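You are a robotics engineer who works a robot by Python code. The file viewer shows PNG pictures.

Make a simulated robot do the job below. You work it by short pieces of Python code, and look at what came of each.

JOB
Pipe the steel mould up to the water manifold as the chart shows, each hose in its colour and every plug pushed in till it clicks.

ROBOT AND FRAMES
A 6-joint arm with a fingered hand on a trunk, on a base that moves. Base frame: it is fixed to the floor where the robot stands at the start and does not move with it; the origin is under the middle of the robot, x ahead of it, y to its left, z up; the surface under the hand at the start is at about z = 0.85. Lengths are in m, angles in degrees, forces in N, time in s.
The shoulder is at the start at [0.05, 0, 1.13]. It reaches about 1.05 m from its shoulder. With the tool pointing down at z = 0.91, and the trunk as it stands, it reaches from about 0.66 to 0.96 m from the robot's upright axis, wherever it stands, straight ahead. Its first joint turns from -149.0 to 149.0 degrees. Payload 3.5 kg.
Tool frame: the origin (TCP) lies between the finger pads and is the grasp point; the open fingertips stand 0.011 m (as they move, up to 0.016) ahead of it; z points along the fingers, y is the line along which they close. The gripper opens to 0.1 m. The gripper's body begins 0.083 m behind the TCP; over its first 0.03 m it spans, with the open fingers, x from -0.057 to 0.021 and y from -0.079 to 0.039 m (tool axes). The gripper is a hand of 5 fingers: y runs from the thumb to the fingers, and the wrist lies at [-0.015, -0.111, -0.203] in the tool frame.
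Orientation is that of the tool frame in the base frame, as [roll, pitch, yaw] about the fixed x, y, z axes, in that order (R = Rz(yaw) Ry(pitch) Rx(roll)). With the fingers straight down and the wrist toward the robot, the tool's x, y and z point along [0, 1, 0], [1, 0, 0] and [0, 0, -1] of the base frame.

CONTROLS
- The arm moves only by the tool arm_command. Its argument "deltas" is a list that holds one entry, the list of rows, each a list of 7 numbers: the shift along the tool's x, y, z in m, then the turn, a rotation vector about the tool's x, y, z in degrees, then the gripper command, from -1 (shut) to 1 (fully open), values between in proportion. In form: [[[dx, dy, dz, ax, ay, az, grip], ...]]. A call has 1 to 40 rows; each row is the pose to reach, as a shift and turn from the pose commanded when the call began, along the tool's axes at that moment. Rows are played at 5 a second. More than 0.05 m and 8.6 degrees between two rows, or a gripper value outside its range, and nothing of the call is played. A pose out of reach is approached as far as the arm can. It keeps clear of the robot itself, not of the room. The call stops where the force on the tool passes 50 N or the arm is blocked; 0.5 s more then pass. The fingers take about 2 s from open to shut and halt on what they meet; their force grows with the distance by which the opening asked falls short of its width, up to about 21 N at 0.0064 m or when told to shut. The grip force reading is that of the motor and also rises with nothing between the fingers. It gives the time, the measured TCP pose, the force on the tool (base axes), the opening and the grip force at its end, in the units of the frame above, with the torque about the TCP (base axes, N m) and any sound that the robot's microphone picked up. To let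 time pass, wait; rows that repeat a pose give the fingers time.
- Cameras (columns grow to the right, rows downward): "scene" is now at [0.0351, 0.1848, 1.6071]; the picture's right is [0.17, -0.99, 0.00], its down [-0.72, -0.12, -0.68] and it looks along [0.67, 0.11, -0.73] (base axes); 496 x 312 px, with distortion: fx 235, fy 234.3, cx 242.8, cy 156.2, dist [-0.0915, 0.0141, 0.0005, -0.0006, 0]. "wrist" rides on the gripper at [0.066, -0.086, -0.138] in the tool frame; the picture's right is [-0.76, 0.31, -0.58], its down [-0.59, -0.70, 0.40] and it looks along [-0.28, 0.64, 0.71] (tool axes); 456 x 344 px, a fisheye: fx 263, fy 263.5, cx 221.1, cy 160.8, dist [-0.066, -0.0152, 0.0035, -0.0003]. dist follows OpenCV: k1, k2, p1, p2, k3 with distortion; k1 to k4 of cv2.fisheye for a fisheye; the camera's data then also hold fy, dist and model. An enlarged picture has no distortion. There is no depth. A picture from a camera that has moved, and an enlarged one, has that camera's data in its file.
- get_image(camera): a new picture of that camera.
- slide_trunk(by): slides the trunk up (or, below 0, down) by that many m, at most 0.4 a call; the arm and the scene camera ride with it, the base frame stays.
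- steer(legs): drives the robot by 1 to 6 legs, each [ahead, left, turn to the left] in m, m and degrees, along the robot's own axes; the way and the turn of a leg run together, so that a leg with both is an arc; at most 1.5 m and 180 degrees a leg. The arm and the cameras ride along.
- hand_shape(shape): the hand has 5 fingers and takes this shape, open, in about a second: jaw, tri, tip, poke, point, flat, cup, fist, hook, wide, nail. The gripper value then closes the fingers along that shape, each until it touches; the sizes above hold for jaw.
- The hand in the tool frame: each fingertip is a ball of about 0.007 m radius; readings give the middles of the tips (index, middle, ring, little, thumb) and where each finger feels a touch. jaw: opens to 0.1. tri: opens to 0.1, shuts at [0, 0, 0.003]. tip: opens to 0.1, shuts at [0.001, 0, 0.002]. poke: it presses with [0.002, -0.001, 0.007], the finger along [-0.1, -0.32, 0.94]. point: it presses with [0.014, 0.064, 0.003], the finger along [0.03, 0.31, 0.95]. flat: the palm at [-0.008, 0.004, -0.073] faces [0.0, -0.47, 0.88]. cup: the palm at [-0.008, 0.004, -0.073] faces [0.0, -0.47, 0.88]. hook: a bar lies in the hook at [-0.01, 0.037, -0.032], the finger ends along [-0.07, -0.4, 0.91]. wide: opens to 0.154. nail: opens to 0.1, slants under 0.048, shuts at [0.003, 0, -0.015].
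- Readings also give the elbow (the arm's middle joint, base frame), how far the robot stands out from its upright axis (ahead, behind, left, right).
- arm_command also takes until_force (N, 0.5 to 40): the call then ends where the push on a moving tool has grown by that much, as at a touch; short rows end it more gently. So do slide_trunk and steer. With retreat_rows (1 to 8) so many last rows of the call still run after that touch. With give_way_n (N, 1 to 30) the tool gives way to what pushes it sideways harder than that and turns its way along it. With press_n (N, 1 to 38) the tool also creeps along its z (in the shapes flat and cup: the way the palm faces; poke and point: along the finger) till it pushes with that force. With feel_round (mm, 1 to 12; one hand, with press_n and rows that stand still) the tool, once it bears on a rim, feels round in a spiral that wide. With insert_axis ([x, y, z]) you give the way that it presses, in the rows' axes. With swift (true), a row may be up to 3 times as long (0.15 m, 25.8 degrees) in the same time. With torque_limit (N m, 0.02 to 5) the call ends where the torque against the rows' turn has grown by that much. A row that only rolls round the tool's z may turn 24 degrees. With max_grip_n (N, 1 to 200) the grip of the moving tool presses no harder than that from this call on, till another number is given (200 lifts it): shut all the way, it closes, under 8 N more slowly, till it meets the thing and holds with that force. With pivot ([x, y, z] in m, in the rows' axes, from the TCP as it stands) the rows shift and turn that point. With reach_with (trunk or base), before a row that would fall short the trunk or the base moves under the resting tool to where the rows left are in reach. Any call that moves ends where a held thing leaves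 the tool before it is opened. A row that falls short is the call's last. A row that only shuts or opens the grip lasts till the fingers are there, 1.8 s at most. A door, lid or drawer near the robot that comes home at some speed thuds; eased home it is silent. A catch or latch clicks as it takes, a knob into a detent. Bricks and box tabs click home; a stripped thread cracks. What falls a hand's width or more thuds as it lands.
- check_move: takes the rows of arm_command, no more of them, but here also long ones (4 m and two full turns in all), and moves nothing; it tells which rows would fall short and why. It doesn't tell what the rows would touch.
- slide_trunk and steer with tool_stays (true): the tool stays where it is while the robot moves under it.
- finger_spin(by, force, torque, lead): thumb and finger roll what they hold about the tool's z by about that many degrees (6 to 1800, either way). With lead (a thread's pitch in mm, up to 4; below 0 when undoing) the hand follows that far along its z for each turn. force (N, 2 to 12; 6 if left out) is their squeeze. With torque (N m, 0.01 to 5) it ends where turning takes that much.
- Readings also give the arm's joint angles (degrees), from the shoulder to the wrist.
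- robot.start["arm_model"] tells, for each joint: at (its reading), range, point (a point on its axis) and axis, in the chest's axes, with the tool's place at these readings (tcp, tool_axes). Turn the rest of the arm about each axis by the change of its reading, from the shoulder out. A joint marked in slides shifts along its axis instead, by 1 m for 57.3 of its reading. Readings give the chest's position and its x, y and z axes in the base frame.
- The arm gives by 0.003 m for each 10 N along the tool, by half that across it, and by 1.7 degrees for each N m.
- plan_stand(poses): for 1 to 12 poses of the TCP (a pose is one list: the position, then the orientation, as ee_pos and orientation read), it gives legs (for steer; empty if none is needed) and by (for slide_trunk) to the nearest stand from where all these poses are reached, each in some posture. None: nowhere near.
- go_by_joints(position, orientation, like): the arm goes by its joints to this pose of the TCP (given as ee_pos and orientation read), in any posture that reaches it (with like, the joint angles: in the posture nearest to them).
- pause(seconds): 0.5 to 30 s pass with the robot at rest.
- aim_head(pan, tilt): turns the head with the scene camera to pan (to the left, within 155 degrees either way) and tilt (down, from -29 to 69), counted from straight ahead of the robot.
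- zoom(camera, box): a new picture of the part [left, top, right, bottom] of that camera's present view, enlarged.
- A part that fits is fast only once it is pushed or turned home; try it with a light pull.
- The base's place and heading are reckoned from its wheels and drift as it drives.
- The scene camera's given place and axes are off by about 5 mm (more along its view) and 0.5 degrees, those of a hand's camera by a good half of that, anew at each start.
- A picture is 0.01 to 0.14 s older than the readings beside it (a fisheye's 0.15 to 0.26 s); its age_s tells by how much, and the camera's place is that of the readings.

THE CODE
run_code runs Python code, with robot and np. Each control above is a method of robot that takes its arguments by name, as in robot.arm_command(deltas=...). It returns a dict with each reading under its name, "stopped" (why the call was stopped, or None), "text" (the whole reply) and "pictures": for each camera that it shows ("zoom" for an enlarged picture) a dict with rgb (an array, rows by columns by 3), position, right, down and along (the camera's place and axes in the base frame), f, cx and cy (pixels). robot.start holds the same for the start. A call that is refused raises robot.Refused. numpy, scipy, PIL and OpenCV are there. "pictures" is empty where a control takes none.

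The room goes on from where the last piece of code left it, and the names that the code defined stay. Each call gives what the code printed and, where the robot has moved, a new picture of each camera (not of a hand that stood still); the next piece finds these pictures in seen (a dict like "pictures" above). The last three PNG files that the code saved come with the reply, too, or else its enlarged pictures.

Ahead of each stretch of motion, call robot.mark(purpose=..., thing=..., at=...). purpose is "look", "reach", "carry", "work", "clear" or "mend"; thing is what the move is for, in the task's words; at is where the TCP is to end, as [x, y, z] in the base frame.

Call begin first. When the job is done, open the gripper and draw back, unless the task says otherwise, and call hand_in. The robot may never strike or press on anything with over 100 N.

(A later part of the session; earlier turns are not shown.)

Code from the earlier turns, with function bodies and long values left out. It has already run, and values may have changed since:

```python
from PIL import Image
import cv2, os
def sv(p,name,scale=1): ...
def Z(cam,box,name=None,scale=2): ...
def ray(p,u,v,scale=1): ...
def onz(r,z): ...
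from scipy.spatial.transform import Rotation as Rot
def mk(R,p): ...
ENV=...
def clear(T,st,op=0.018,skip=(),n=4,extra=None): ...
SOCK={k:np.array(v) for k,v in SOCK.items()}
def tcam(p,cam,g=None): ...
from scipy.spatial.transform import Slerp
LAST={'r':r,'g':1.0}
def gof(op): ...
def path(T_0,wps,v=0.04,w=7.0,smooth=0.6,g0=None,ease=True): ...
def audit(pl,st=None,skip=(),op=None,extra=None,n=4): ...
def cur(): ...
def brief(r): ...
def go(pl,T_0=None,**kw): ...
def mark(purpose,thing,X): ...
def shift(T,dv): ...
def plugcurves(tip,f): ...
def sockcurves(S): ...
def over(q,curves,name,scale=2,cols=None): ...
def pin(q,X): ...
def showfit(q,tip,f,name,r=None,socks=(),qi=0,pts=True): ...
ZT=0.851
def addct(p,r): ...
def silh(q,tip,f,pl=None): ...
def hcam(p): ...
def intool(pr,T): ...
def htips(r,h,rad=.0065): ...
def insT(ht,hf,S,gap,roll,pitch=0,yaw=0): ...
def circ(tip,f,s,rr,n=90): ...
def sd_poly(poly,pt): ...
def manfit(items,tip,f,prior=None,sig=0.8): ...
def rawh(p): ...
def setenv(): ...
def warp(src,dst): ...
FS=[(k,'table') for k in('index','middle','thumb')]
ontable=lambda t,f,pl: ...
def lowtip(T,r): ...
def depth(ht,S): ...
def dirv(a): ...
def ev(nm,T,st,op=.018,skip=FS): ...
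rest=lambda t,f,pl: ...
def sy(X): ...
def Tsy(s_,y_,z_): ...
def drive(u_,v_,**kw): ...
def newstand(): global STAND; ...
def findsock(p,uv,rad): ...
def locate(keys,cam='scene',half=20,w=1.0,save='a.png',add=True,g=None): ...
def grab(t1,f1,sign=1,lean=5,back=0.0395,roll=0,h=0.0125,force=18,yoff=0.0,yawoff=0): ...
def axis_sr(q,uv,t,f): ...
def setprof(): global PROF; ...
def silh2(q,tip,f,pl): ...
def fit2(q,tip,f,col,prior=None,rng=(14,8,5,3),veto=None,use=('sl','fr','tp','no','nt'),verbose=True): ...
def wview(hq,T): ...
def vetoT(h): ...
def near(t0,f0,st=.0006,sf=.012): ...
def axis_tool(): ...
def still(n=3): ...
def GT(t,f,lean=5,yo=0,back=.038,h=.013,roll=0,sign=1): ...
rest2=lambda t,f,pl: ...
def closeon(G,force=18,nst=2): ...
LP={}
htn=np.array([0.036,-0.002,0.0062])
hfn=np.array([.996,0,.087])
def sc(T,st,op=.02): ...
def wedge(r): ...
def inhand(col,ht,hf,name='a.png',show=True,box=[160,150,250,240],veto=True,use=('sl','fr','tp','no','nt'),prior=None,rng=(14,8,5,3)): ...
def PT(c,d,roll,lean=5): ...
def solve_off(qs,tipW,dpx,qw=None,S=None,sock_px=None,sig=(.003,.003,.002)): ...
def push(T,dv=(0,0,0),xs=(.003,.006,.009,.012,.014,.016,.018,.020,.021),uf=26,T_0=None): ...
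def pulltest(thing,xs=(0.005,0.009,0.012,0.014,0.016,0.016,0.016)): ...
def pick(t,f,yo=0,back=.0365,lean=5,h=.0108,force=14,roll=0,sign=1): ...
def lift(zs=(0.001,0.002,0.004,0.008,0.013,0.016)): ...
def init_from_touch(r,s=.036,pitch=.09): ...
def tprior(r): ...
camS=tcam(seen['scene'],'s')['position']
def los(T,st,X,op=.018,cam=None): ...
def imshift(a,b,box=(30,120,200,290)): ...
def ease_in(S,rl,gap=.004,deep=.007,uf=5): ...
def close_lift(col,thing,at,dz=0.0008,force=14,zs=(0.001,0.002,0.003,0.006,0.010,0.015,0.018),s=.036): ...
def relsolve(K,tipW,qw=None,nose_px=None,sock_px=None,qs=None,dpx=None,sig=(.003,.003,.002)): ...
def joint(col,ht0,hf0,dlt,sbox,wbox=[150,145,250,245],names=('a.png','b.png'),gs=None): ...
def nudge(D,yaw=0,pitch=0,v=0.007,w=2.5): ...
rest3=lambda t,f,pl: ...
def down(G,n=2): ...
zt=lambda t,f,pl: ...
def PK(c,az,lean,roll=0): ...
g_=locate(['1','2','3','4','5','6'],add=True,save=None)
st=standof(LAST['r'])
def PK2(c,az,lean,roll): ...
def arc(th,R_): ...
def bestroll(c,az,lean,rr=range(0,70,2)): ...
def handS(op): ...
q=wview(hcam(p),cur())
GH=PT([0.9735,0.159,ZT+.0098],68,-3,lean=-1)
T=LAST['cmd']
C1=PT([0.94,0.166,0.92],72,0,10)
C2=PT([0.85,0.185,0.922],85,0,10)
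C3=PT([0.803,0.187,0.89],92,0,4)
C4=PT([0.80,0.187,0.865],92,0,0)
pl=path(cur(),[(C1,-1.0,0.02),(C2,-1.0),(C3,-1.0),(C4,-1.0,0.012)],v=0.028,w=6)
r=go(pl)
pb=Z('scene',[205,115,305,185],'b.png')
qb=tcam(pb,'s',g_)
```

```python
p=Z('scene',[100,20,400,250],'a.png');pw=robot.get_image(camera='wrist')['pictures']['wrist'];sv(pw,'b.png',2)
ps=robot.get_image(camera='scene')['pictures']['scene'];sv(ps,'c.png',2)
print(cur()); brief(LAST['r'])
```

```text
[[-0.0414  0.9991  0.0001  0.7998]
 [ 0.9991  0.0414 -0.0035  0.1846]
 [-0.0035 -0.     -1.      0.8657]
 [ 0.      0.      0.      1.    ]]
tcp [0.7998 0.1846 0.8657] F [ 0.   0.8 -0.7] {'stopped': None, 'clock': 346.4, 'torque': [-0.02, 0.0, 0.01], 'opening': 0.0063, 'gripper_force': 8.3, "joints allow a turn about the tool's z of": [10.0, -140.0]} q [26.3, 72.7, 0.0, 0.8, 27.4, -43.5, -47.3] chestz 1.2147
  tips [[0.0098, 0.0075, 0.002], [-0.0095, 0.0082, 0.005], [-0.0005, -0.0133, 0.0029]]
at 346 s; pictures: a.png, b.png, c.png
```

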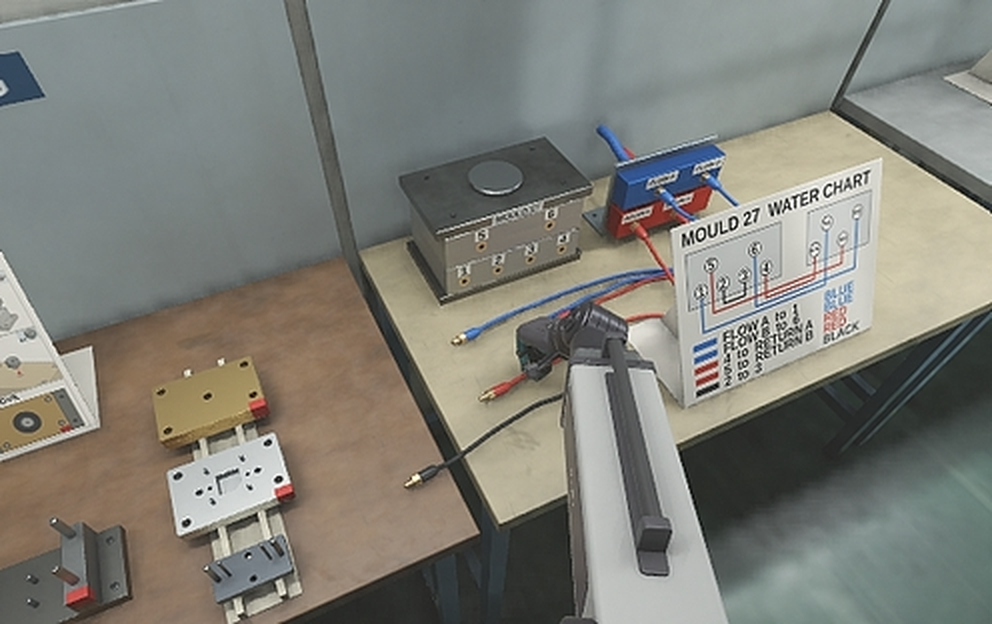

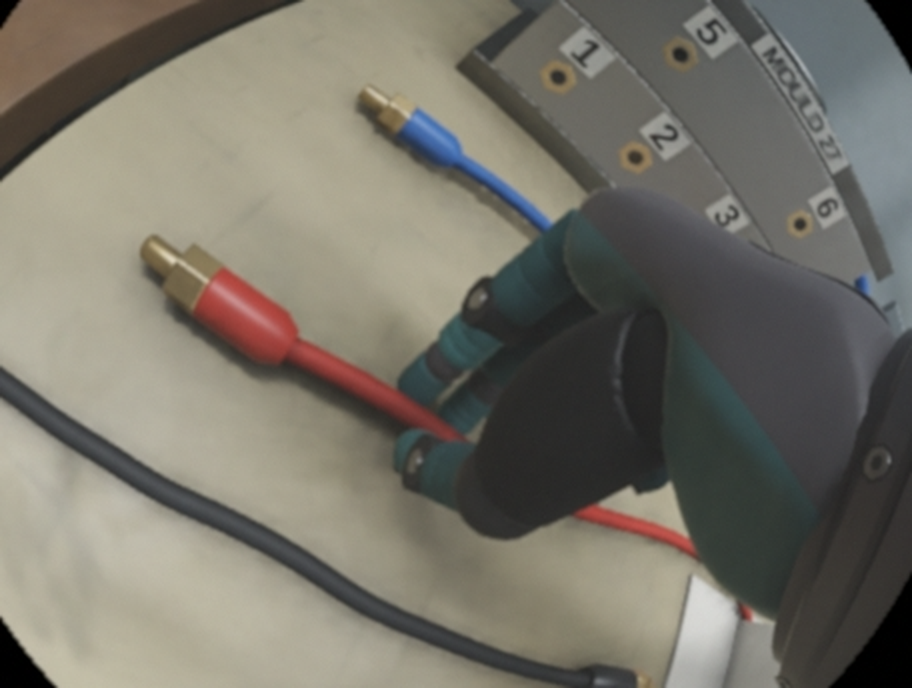

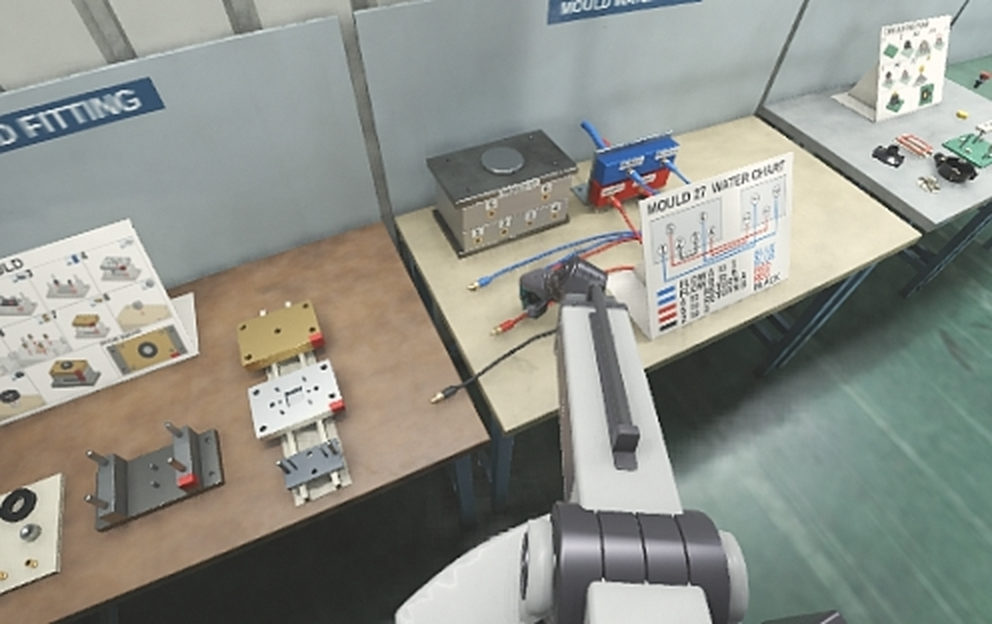

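```python
t,f=LP['B1l']
for lean in (5,0):
  for roll in (0,):
    G=GT(t,f,lean=lean,back=.035,h=.0095,roll=roll);ev(f'B1l lean{lean}',G,st,op=.03)
for roll in (10,20,25,30,35,45):
    for gap in (0.02,-0.015):
        T=insT(htn,hfn,SOCK['1'],gap,roll);ev(f'S1 roll{roll} gap{gap}',T,st);print('     los',los(T,st,SOCK['1']-[0.02,0,0]))
print(camS, tcam(p,'s',g_)['position'])
print(ENV['ring'],ENV['mould'])
```

```text
B1l lean5 [ 29.  76.   8.  34. -55. -56.] m 37.7 [(0.03, 'wrist', 'chart'), (0.0339, 'ring', 'table')]
    B1l lean0 [ 28.  76.   8.  31. -50. -56.] m 37.6 [(0.0365, 'ring', 'table'), (0.0453, 'wrist', 'chart')]
    S1 roll10 gap0.02 [  7.  81.  11. -27. -74.  88.] m 41.2 [(0.0192, 'cam', 'mould'), (0.0409, 'index', 'mould')]
     los [(-0.006, 'middle'), (-0.004, 'index'), (0.009, 'ring')]
    S1 roll10 gap-0.015 [  6.  82.  13. -27. -74.  88.] m 31.4 [(0.0059, 'index', 'mould'), (0.0106, 'palm', 'mould')]
     los [(-0.006, 'ring'), (0.004, 'little'), (0.005, 'thumb')]
    S1 roll20 gap0.02 [ 10.  82.  11. -16. -75.  82.] m 39.3 [(0.0253, 'cam', 'mould'), (0.0409, 'index', 'mould')]
     los [(-0.012, 'middle'), (-0.006, 'palm'), (0.0, 'index')]
    S1 roll20 gap-0.015 [  9.  83.  13. -16. -75.  83.] m 29.6 [(0.0059, 'index', 'mould'), (0.0106, 'palm', 'mould')]
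     los [(-0.009, 'little'), (-0.006, 'ring'), (-0.003, 'palm')]
    S1 roll25 gap0.02 [ 12.  82.  11. -11. -76.  80.] m 38.0 [(0.0275, 'cam', 'mould'), (0.0409, 'index', 'mould')]
     los [(-0.014, 'palm'), (-0.005, 'middle'), (0.004, 'index')]
    S1 roll25 gap-0.015 [ 11.  83.  13. -11. -76.  80.] m 28.4 [(0.0059, 'index', 'mould'), (0.0106, 'palm', 'mould')]
     los [(-0.008, 'palm'), (-0.006, 'little'), (-0.003, 'ring')]
    S1 roll30 gap0.02 [ 13.  83.  12.  -6. -77.  77.] m 36.4 [(0.0284, 'cam', 'mould'), (0.0409, 'index', 'mould')]
     los [(-0.017, 'palm'), (0.003, 'middle'), (0.008, 'index')]
    S1 roll30 gap-0.015 [ 12.  83.  14.  -6. -77.  78.] m 26.9 [(0.0059, 'index', 'mould'), (0.0106, 'palm', 'mould')]
     los [(-0.009, 'palm'), (-0.002, 'ring'), (0.001, 'little')]
    S1 roll35 gap0.02 [ 15.  82.  12.  -1. -78.  75.] m 34.6 [(0.0279, 'cam', 'mould'), (0.0409, 'index', 'mould')]
     los [(-0.008, 'palm'), (0.01, 'middle'), (0.013, 'index')]
    S1 roll35 gap-0.015 [ 14.  83.  14.  -1. -78.  76.] m 25.2 [(0.0059, 'index', 'mould'), (0.0106, 'palm', 'mould')]
     los [(-0.005, 'palm'), (-0.001, 'ring'), (0.005, 'little')]
    S1 roll45 gap0.02 [ 18.  82.  13.   9. -81.  71.] m 30.5 [(0.0228, 'cam', 'mould'), (0.0317, 'cam', 'ring')]
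     los [(-0.009, 'palm'), (-0.002, 'fore'), (0.012, 'thumb')]
    S1 roll45 gap-0.015 [ 17.  82.  15.   9. -81.  72.] m 21.2 [(0.0059, 'index', 'mould'), (0.0106, 'palm', 'mould')]
     los [(-0.003, 'ring'), (0.001, 'palm'), (0.003, 'little')]
[ 0.3972 -0.3639  1.673 ] [0.2786 0.5376 1.6699]
(array([[1., 0., 0.],
       [0., 1., 0.],
       [0., 0., 1.]]), array([1.1125, 0.1105, 1.02  ]), array([0.0525, 0.0525, 0.02  ])) (array([[1., 0., 0.],
       [0., 1., 0.],
       [0., 0., 1.]]), array([1.1107, 0.1091, 0.937 ]), array([0.0893, 0.155 , 0.091 ]))
at 346 s; pictures: none, as the robot has not moved
```

```python
camS=tcam(p,'s',g_)['position']
for roll in (10,15,20,25,30,35):
    T=insT(htn,hfn,SOCK['1'],0.02,roll);print(roll,'los nose',los(T,st,SOCK['1']-[0.02,0,0]),'sleeve',los(T,st,SOCK['1']-[0.045,0,-0.005]), 'sock',los(T,st,SOCK['1']))
T=cur();t,f=LP['B1l'];G=GT(t,f,lean=5,back=.035,h=.0095)
H=shift(G,[0,0,0.035])
pl=[(T,gof(0.03))]*2+path(T,[(shift(T,[0,0,0.03]),gof(0.03),0.02),(shift(H,[-0.01,0.005,0.005]),gof(0.03),0.035),(H,gof(0.03),0.02)],g0=gof(0.03))
audit(pl,skip=FS)
```

```text
10 los nose [(-0.007, 'thumb'), (0.001, 'palm'), (0.004, 'boom')] sleeve [(0.0, 'boom'), (0.001, 'thumb'), (0.003, 'ring')] sock [(-0.012, 'thumb'), (-0.005, 'palm'), (0.0, 'fore')]
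15 los nose [(-0.011, 'thumb'), (0.003, 'boom'), (0.009, 'palm')] sleeve [(-0.001, 'thumb'), (-0.0, 'boom'), (0.006, 'ring')] sock [(-0.008, 'thumb'), (0.001, 'boom'), (0.005, 'palm')]
20 los nose [(-0.009, 'thumb'), (-0.002, 'boom'), (0.018, 'palm')] sleeve [(-0.002, 'thumb'), (-0.001, 'boom'), (0.01, 'ring')] sock [(-0.005, 'thumb'), (-0.003, 'boom'), (0.015, 'palm')]
25 los nose [(-0.005, 'thumb'), (0.002, 'boom'), (0.024, 'index')] sleeve [(-0.004, 'thumb'), (-0.002, 'boom'), (0.013, 'index')] sock [(-0.001, 'thumb'), (0.006, 'boom'), (0.025, 'palm')]
30 los nose [(-0.003, 'thumb'), (0.017, 'boom'), (0.024, 'index')] sleeve [(-0.006, 'thumb'), (0.012, 'boom'), (0.013, 'index')] sock [(0.004, 'thumb'), (0.021, 'boom'), (0.035, 'fore')]
35 los nose [(-0.0, 'thumb'), (0.024, 'index'), (0.03, 'ring')] sleeve [(-0.007, 'thumb'), (0.013, 'index'), (0.02, 'ring')] sock [(0.008, 'thumb'), (0.036, 'boom'), (0.038, 'index')]
9 rows; clear [(0.0254, 8, ('wrist', 'chart')), (0.0418, 0, ('ring', 'table')), (0.0543, 0, ('little', 'table')), (0.0602, 8, ('fore', 'chart'))]
 qmin [ 26.  73.   0.   1.  27. -57. -54.] qmax [ 29.  79.   0.   8.  33. -44. -46.] maxstep [1. 2. 0. 2. 2. 4. 3.]
at 346 s; pictures: none, as the robot has not moved
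```

```python
mark('clear','red hose',T[:3,3]+[0,0,0.03])
r=go([(T,gof(0.03))]*2,max_grip_n=16)
mark('reach','blue hose plug for port 1',G[:3,3])
pl=path(cur(),[(shift(T,[0,0,0.03]),gof(0.03),0.02),(shift(H,[-0.01,0.005,0.005]),gof(0.03),0.035),(H,gof(0.03),0.02)])
r=go(pl)
p=Z('wrist',[100,90,300,260]);q=wview(hcam(p),cur())
t_,f_=fit2(q,t,f,'blue',prior=rest2,rng=(30,20,12,6,3));showfit(q,t_,f_,'a.png',r)
ps=Z('scene',[220,110,340,200],'b.png')
```

```text
tcp [0.7998 0.1844 0.866 ] F [ 0.4 -0.6  0.2] {'stopped': None, 'clock': 347.6, 'mean force': [0.1, 0.21, -0.1], 'torque': [0.02, -0.01, -0.05], 'opening': 0.0301, 'gripper_force': 0.0, "joints allow a turn about the tool's z of": [10.0, -140.0]} q [26.3, 72.8, 0.0, 0.8, 27.4, -43.5, -47.2] chestz 1.2147
  tips [[0.0087, 0.0229, 0.0039], [-0.0088, 0.0218, 0.0041], [-0.0002, -0.0231, 0.0026]]
tcp [0.8947 0.1276 0.8956] F [-0.4  0.2  0.3] {'stopped': None, 'clock': 349.6, 'torque': [0.0, -0.01, 0.01], 'opening': 0.0301, 'gripper_force': 0.2, "joints allow a turn about the tool's z of": [180.0, -110.0]} q [28.8, 79.0, 0.0, 7.8, 32.7, -57.2, -53.1] chestz 1.2147
  tips [[0.0087, 0.0229, 0.0039], [-0.0079, 0.0221, 0.0042], [-0.0002, -0.0231, 0.0026]]
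edges 77 rms 1.46 prior [-0.3  0.6] tip [0.8867 0.161  0.8599] dir [-0.1979  0.9801 -0.0174] ctr [0.8943 0.1238 0.8606]
at 350 s; pictures: scene, wrist, a.png, b.png
```

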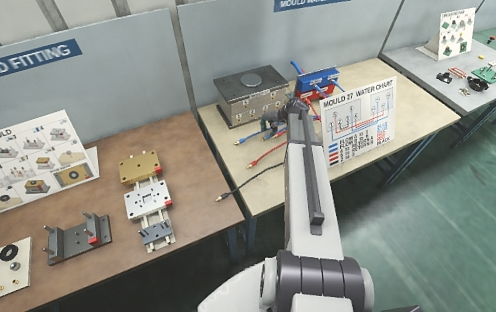

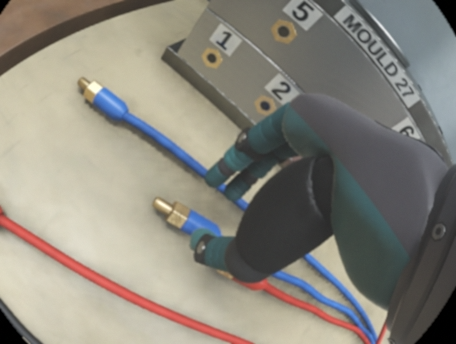

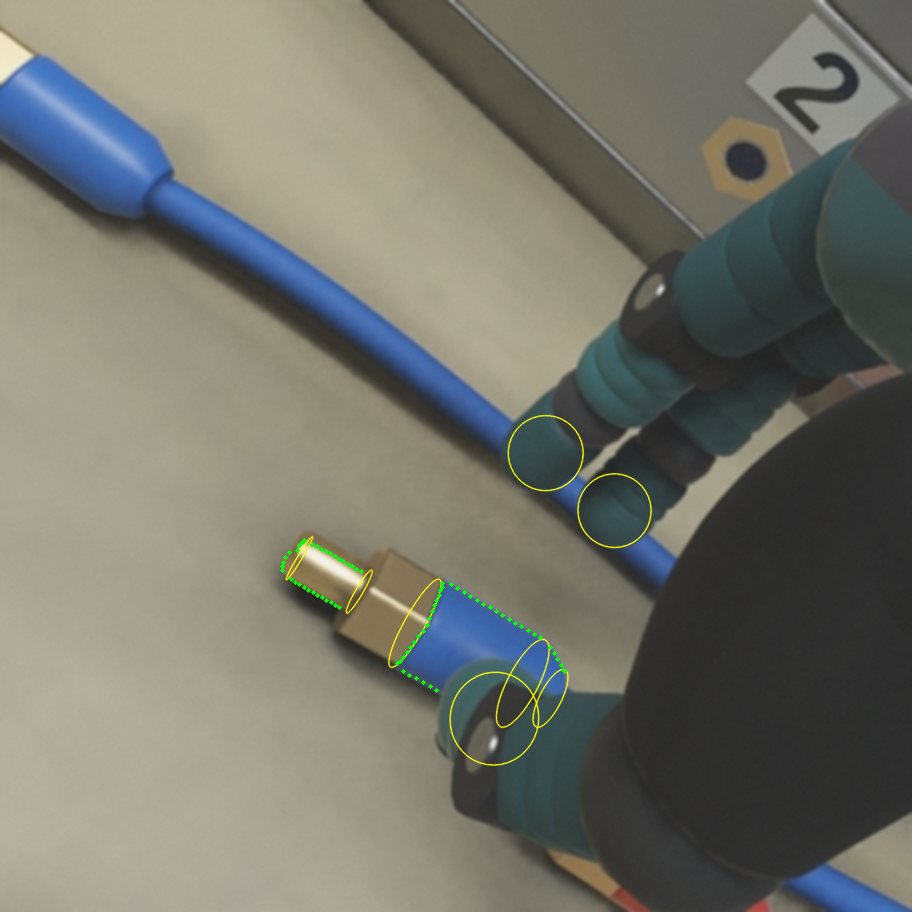

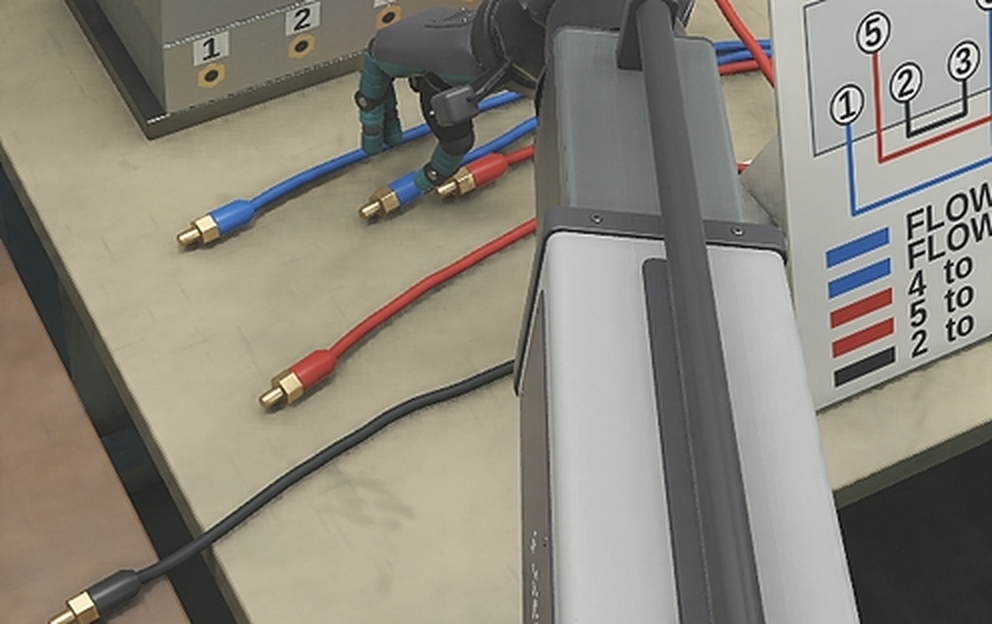

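```python
G=GT(t_,f_,lean=5,back=.0355,h=.0095);tB,fB=t_,f_
r=down(G)
p=Z('wrist',[140,130,270,260]);q=wview(hcam(p),cur())
t_,f_=fit2(q,tB,fB,'blue',prior=rest2,rng=(14,8,5,3));showfit(q,t_,f_,'a.png',r)
print(np.linalg.inv(cur())@np.r_[t_,1])
```

```text
8 rows; clear [(0.0253, 1, ('wrist', 'chart')), (0.0339, 5, ('ring', 'table'))]
 qmin [ 29.  76.   0.   8.  33. -57. -57.] qmax [ 29.  79.   0.   8.  35. -55. -54.] maxstep [0. 1. 0. 0. 1. 0. 2.]
tcp [0.8952 0.1277 0.8627] F [-1.3  2.8  5.7] {'stopped': None, 'clock': 351.6, 'mean force': [-0.03, 1.26, 5.74], 'torque': [0.01, -0.11, 0.03], 'opening': 0.03, 'gripper_force': 0.1, 'touch': [None, [-0.0132, 0.0222, 0.0108], None, None, None], "joints allow a turn about the tool's z of": [190.0, -110.0]} q [29.2, 75.9, 0.0, 8.4, 35.2, -55.4, -57.8] chestz 1.2134
  tips [[0.0087, 0.0229, 0.0039], [-0.0084, 0.0208, 0.0031], [-0.0002, -0.0231, 0.0026]]
  touch-tip mm [None, [-4.8, 1.4, 7.7], None]
edges 75 rms 0.99 prior [2.3 1. ] tip [0.888  0.1629 0.8603] dir [-0.1883  0.9821 -0.0097] ctr [0.8952 0.1256 0.8606]
[ 0.0356 -0.      0.0055  1.    ]
at 352 s; pictures: scene, wrist, a.png
```

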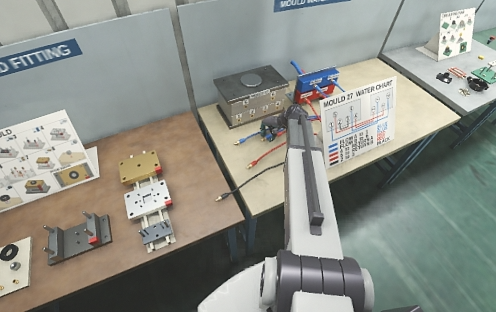

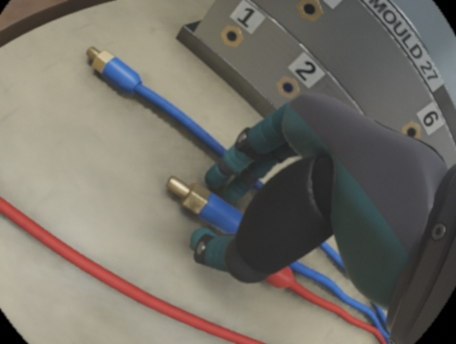

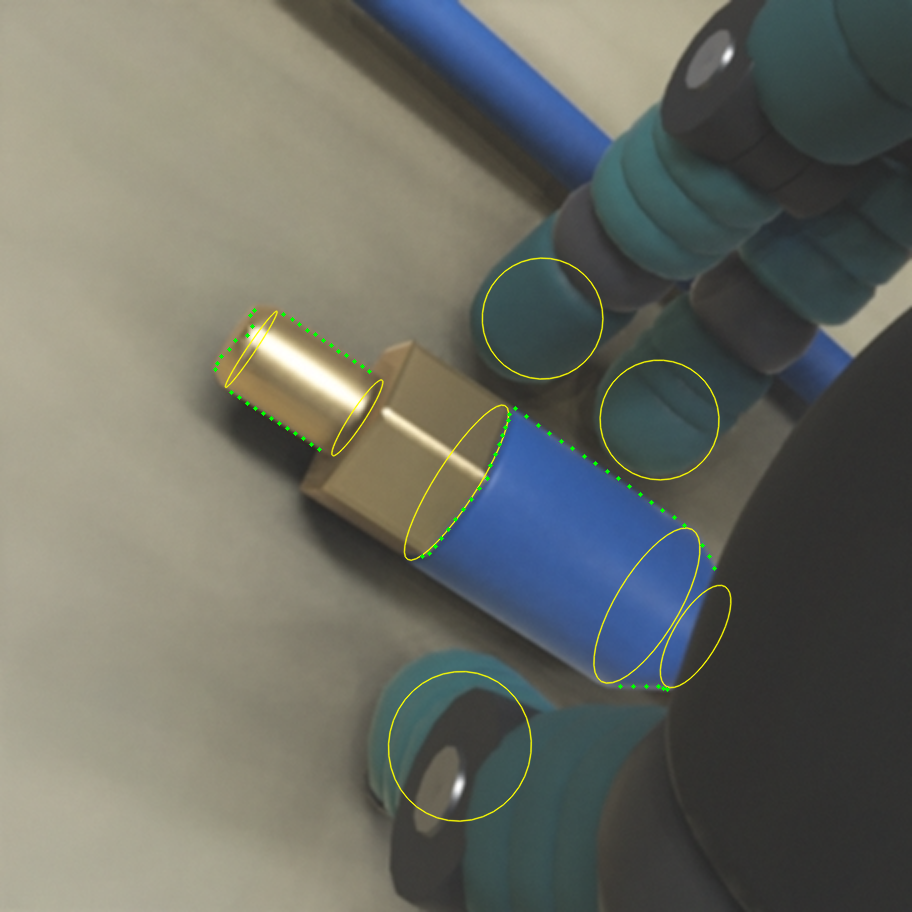

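```python
r,ht,hf,h=close_lift('blue','blue hose plug for port 1',SOCK['1']-[0.04,0,0],force=18,s=.0356)
```

```text
tcp [0.8942 0.1261 0.8622] F [1.6 0.4 3.3] {'stopped': None, 'clock': 352.9, 'mean force': [1.66, 0.42, 5.1], 'torque': [0.01, -0.1, 0.02], 'opening': 0.0175, 'gripper_force': 17.9, 'touch': [[0.0092, 0.0084, 0.0038], [-0.0105, 0.011, 0.0068], None, None, [0.0003, -0.0104, 0.0021]], "joints allow a turn about the tool's z of": [190.0, -110.0]} q [29.3, 75.9, 0.0, 8.4, 35.1, -55.4, -57.8] chestz 1.2133
  tips [[0.0089, 0.0126, 0.0033], [-0.0081, 0.0136, 0.003], [-0.0009, -0.0146, 0.0022]]
  touch-tip mm [[0.3, -4.2, 0.5], [-2.4, -2.6, 3.8], [1.2, 4.2, -0.1]]
tcp [0.8929 0.1256 0.8793] F [-0.5  0.7  0.3] {'stopped': None, 'clock': 354.8, 'torque': [0.06, 0.04, -0.02], 'opening': 0.013, 'gripper_force': 17.4, 'touch': [[0.0083, 0.0077, 0.0038], [-0.0089, 0.0077, 0.0035], None, None, [-0.0001, -0.0099, 0.0012]], "joints allow a turn about the tool's z of": [180.0, -110.0]} q [29.3, 77.5, 0.0, 8.2, 34.3, -56.9, -56.5] chestz 1.2139
  tips [[0.0078, 0.0123, 0.0036], [-0.009, 0.0125, 0.0027], [-0.0009, -0.0146, 0.0022]]
  touch-tip mm [[0.5, -4.6, 0.2], [0.1, -4.8, 0.8], [0.8, 4.7, -1.0]]
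edges 68 rms 0.97 prior [0.9] tip [ 0.0359 -0.0014  0.0038] dir [ 0.9969 -0.0018  0.079 ] ctr [-0.0019 -0.0014  0.0008]
at 355 s; pictures: scene, wrist, a.png
```

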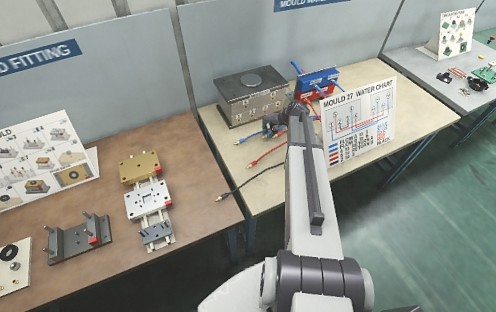

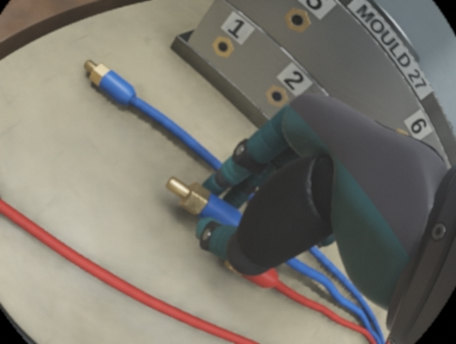

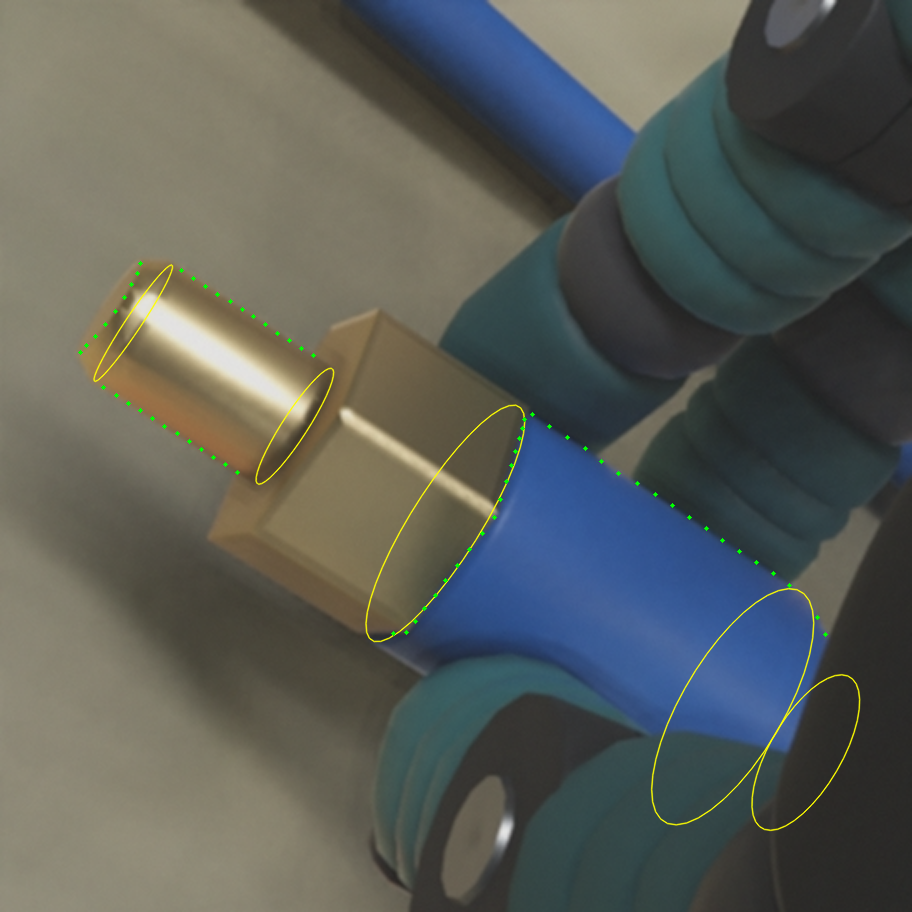

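```python
T=cur();E=insT(ht,hf,SOCK['1'],0.022,35)
def mid(Ta,Tb,a,pos=None):
    R=Slerp([0,1],Rot.from_matrix([Ta[:3,:3],Tb[:3,:3]]))(a).as_matrix();return mk(R,Ta[:3,3]*(1-a)+Tb[:3,3]*a if pos is None else np.array(pos))
M1=mid(T,E,0.15,[0.905,0.145,0.897]);M2=mid(T,E,0.55,[0.935,0.185,0.90])
pl=path(T,[(M1,-1.0,0.012),(M2,-1.0,0.012),(E,-1.0,0.010)],w=5.5);audit(pl,skip=FS)
print(E[:3,3])
r=go(pl,until_force=5);wedge(r)
ps=Z('scene',[220,90,340,170],'b.png')
```

```text
22 rows; clear [(0.0254, 0, ('wrist', 'chart')), (0.0261, 21, ('cam', 'mould')), (0.0395, 15, ('index', 'mould')), (0.0454, 16, ('palm', 'mould'))]
 qmin [ 14.  78.   0.   8.  -1. -78. -55.] qmax [ 29.  82.   0.  12.  34. -55.  75.] maxstep [1. 1. 0. 0. 3. 2. 8.]
[0.9613 0.2122 0.8952]
tcp [0.9623 0.2126 0.8948] F [-0.1 -0.7 -0.8] {'stopped': None, 'clock': 360.3, 'torque': [-0.01, -0.02, 0.12], 'opening': 0.0106, 'gripper_force': 18.2, 'touch': [[0.0077, 0.0059, 0.0035], [-0.0069, 0.0091, 0.0032], None, None, [-0.0004, -0.0103, 0.0019]], "joints allow a turn about the tool's z of": [60.0, -140.0]} q [14.4, 82.4, 0.0, 12.1, -1.2, -78.2, 74.8] chestz 1.2139
  tips [[0.0093, 0.0102, 0.003], [-0.0079, 0.0124, 0.0023], [0.0006, -0.0159, 0.0016]]
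  touch-tip mm [[-1.6, -4.3, 0.5], [1.0, -3.3, 0.9], [-1.0, 5.6, 0.3]]
at 360 s; pictures: scene, wrist, b.png
```

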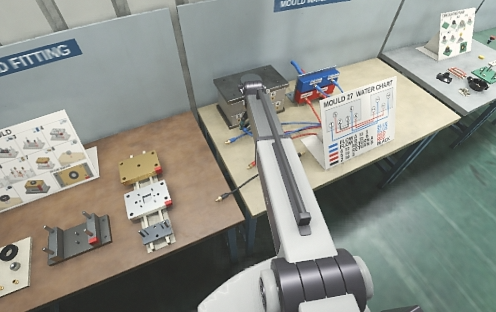

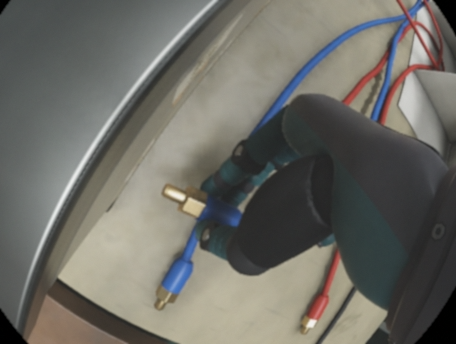

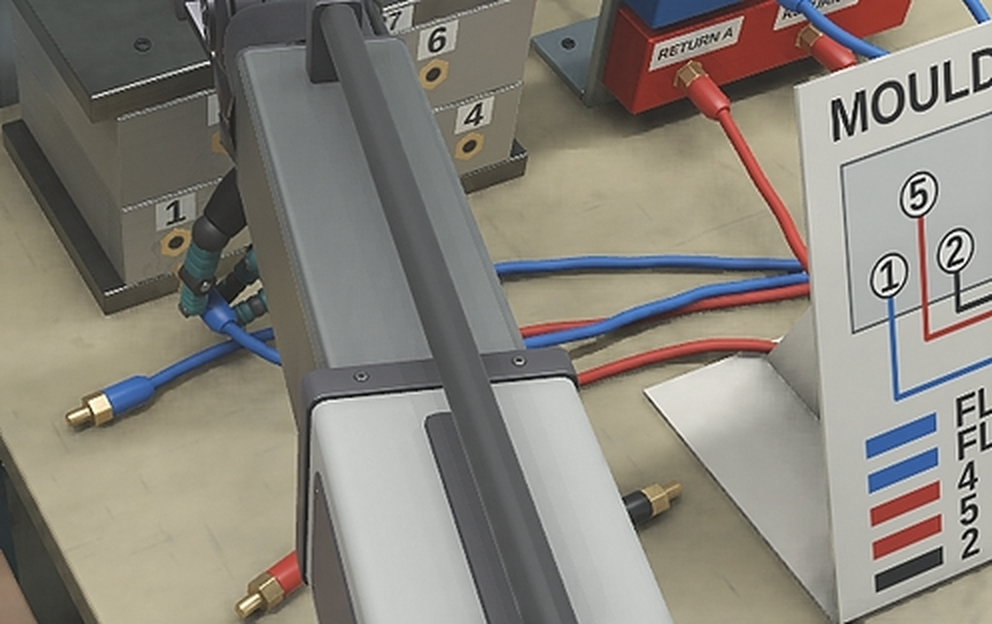

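```python
r=LAST['r'];ht,hf,h=inhand('blue',ht,np.array([0.99,-0.1,0.08]),prior=tprior(r),rng=(30,20,14,8,5,3),box=[140,150,250,250])
p=Z('wrist',[80,120,240,260]);q=wview(hcam(p),cur());T=cur();tw=T[:3,:3]@ht+T[:3,3];fw=T[:3,:3]@hf;print(tw,fw,q['position'])
over(q,plugcurves(tw,fw)+sockcurves(SOCK['1']),'b.png')
ps=Z('scene',[230,108,262,134]);qs=tcam(ps,'s',g_);over(qs,plugcurves(tw,fw)+sockcurves(SOCK['1']),'c.png')
```

```text
edges 56 rms 1.22 prior [6.4] tip [ 0.0331 -0.003   0.0118] dir [ 0.9817 -0.1226  0.1458] ctr [-0.0042  0.0017  0.0063]
[0.9962 0.2203 0.8889] [0.99   0.1404 0.0137] [1.0154 0.2026 1.0549]
at 360 s; pictures: a.png, b.png, c.png
```

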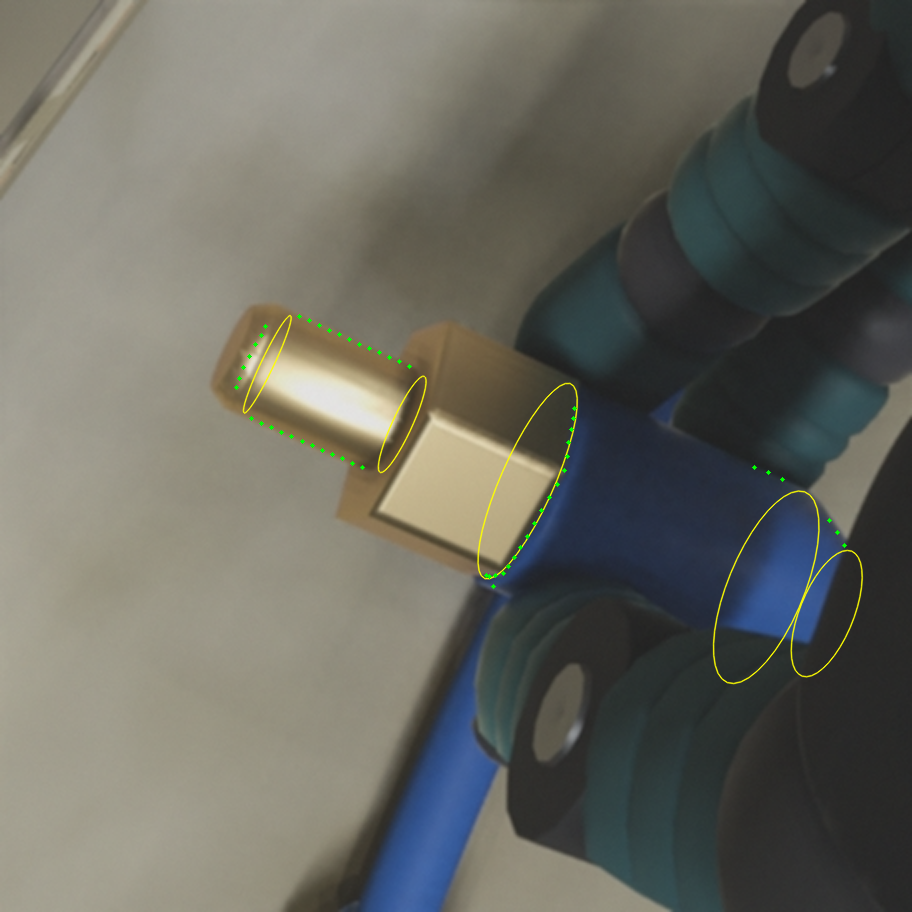

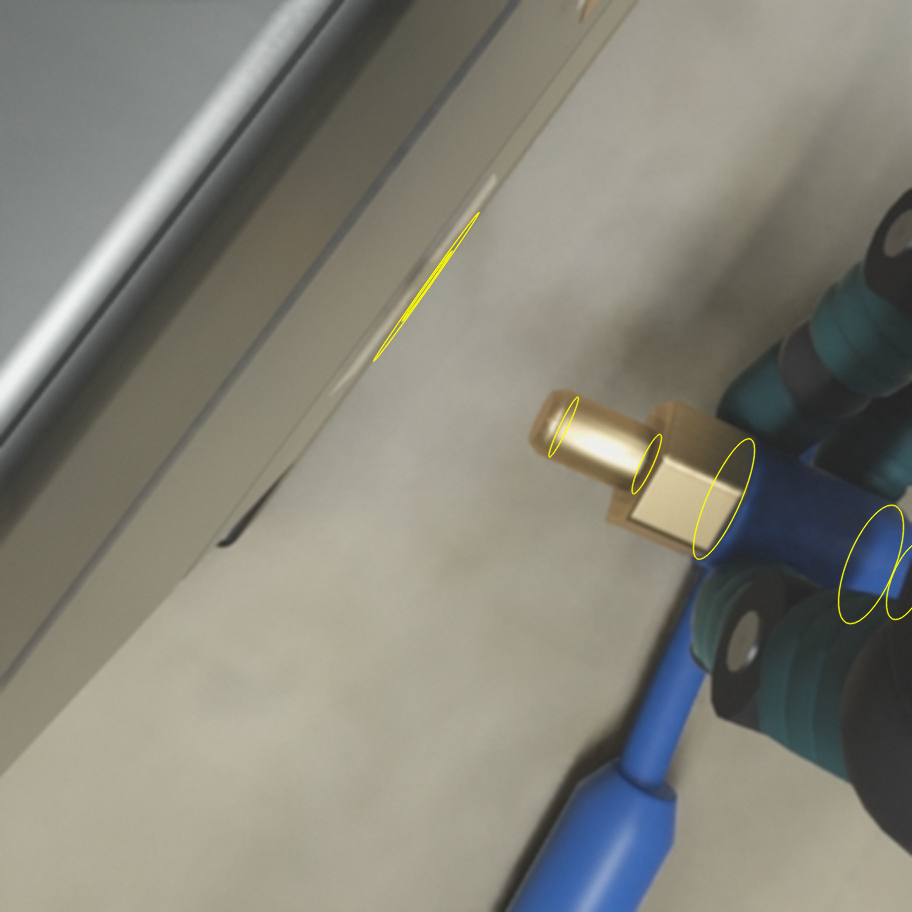

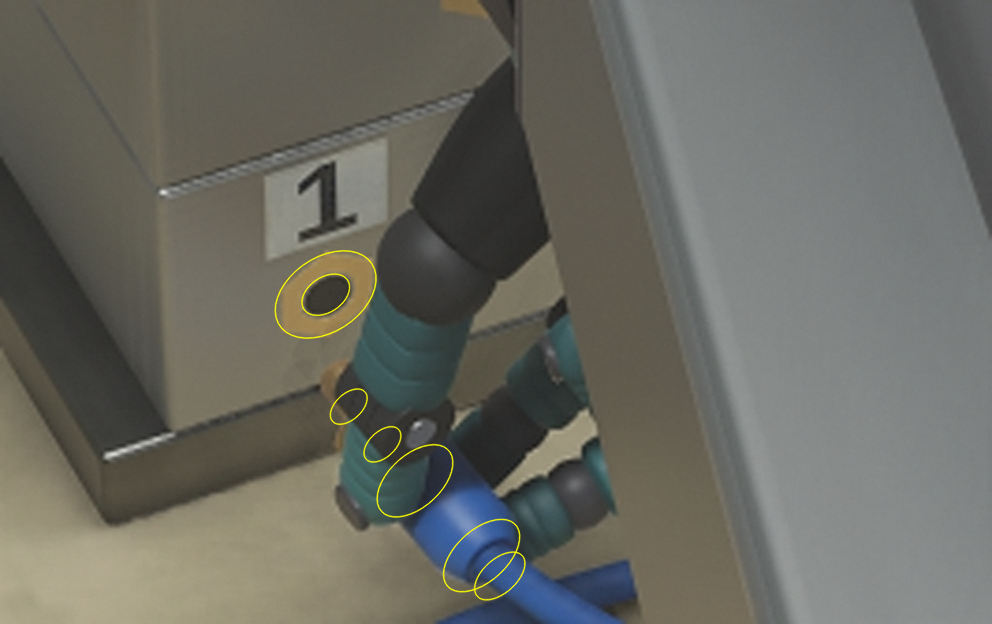

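```python
pr=lambda t,f,pl:[((t-f*t[0]/f[0])[1]+.0014)/.0002,((t-f*t[0]/f[0])[2]-.002)/.001]
f0=np.array([0.99,-0.15,0.08]);f0/=np.linalg.norm(f0);t0=np.array([0,-0.0014,0.002])+f0*.036
p=Z('wrist',[150,150,250,250]);h=hcam(p)
showfit(h,t0,f0,'a.png',pts=False)
ht,hf=fit2(h,t0,f0,'blue',veto=vetoT(h),prior=pr,rng=(10,6,4,3));showfit(h,ht,hf,'b.png')
T=cur();tw=T[:3,:3]@ht+T[:3,3];fw=T[:3,:3]@hf;print(tw,fw)
over(qs,plugcurves(tw,fw)+sockcurves(SOCK['1']),'c.png')
```

```text
edges 59 rms 0.83 prior [-0.2 -0.3] tip [ 0.0364 -0.0076  0.0039] dir [ 0.9842 -0.1657  0.0618] ctr [-0.001  -0.0013  0.0016]
[0.9989 0.2195 0.8982] [0.986  0.128  0.1072]
at 360 s; pictures: a.png, b.png, c.png
```

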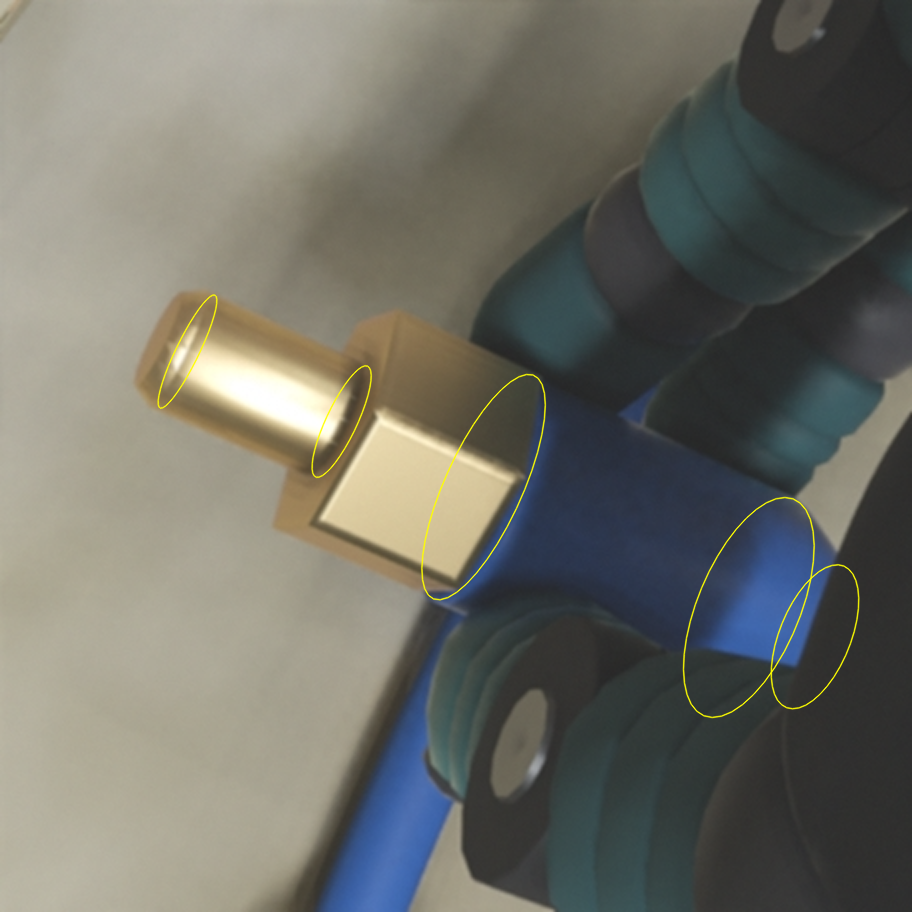

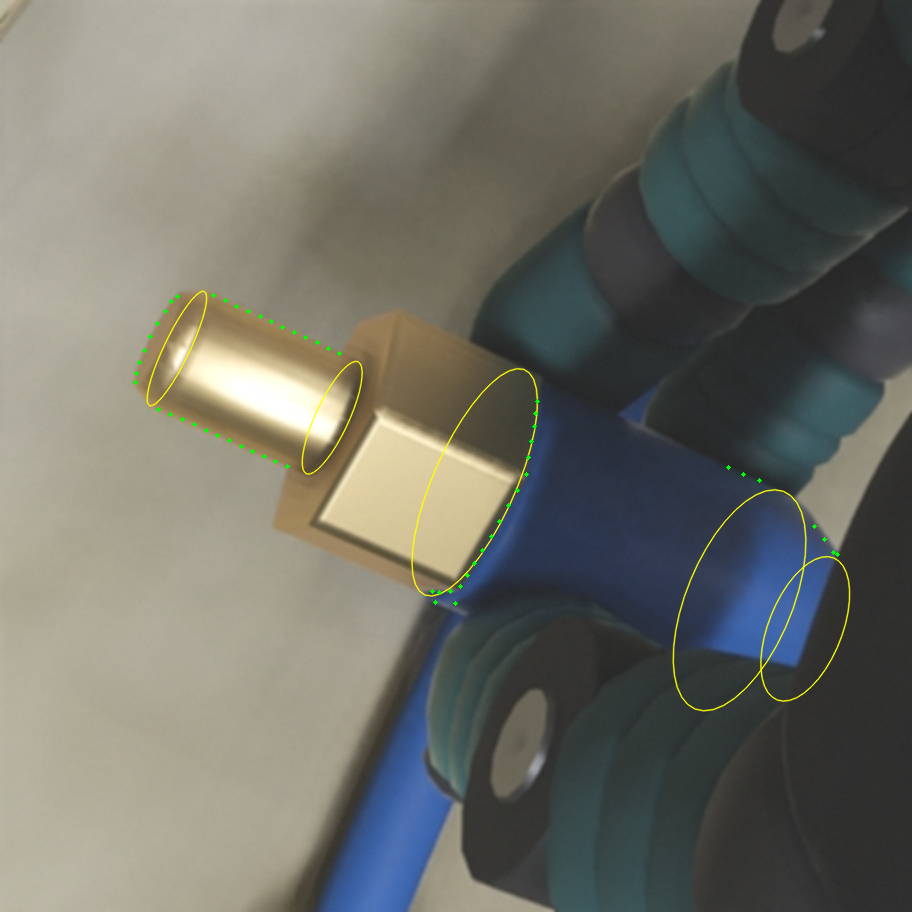

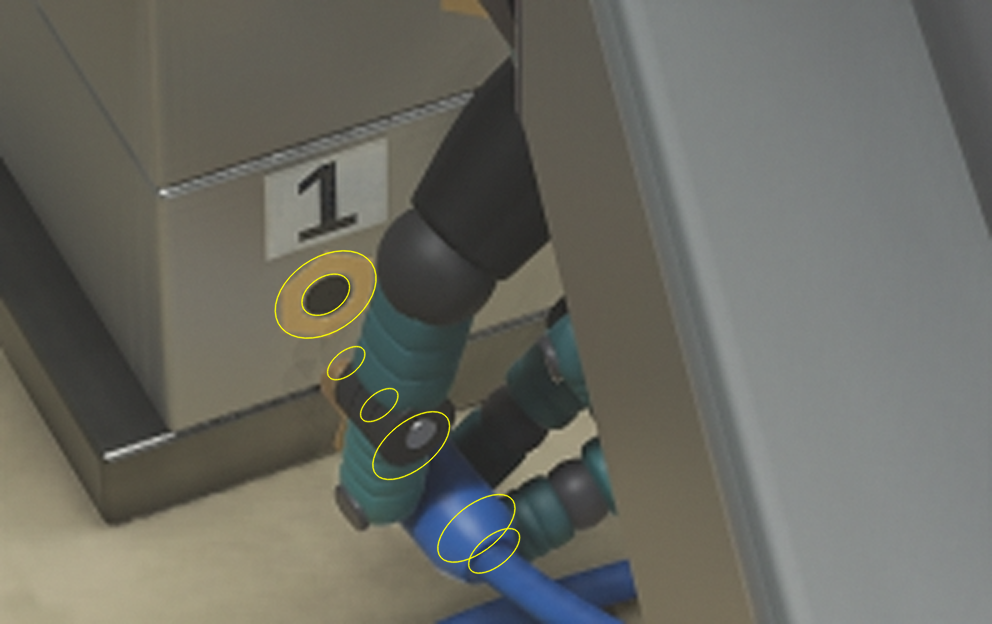

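```python
def onu(r_,u): o,d=r_;return o+d*(u-o[0])/d[0]
LB=[onu(ray(qs,*c_,2),1.0205) for c_ in [(265,178),(388,138),(387,223),(268,260)]];print(np.round(LB,4), np.mean(LB,0))
p=Z('wrist',[90,130,190,230]);q=wview(hcam(p),cur())
im=cv2.resize(p['rgb'],None,fx=2,fy=2,interpolation=cv2.INTER_CUBIC).astype(float);im=np.clip((im-70)*2.2,0,255).astype(np.uint8);Image.fromarray(im).save('a.png')
over(q,[np.array(LB+[LB[0]])]+sockcurves(SOCK['1']),'b.png')
print(pin(q,np.array(LB))*2+.5)
```

```text
[[1.0205 0.2256 0.9298]
 [1.0205 0.1994 0.93  ]
 [1.0205 0.1997 0.9078]
 [1.0205 0.2255 0.9082]] [1.0205 0.2125 0.919 ]
[[352.1846 473.4078]
 [609.7171 109.1251]
 [612.8218 127.498 ]
 [397.8699 431.4485]]
at 360 s; pictures: a.png, b.png
```

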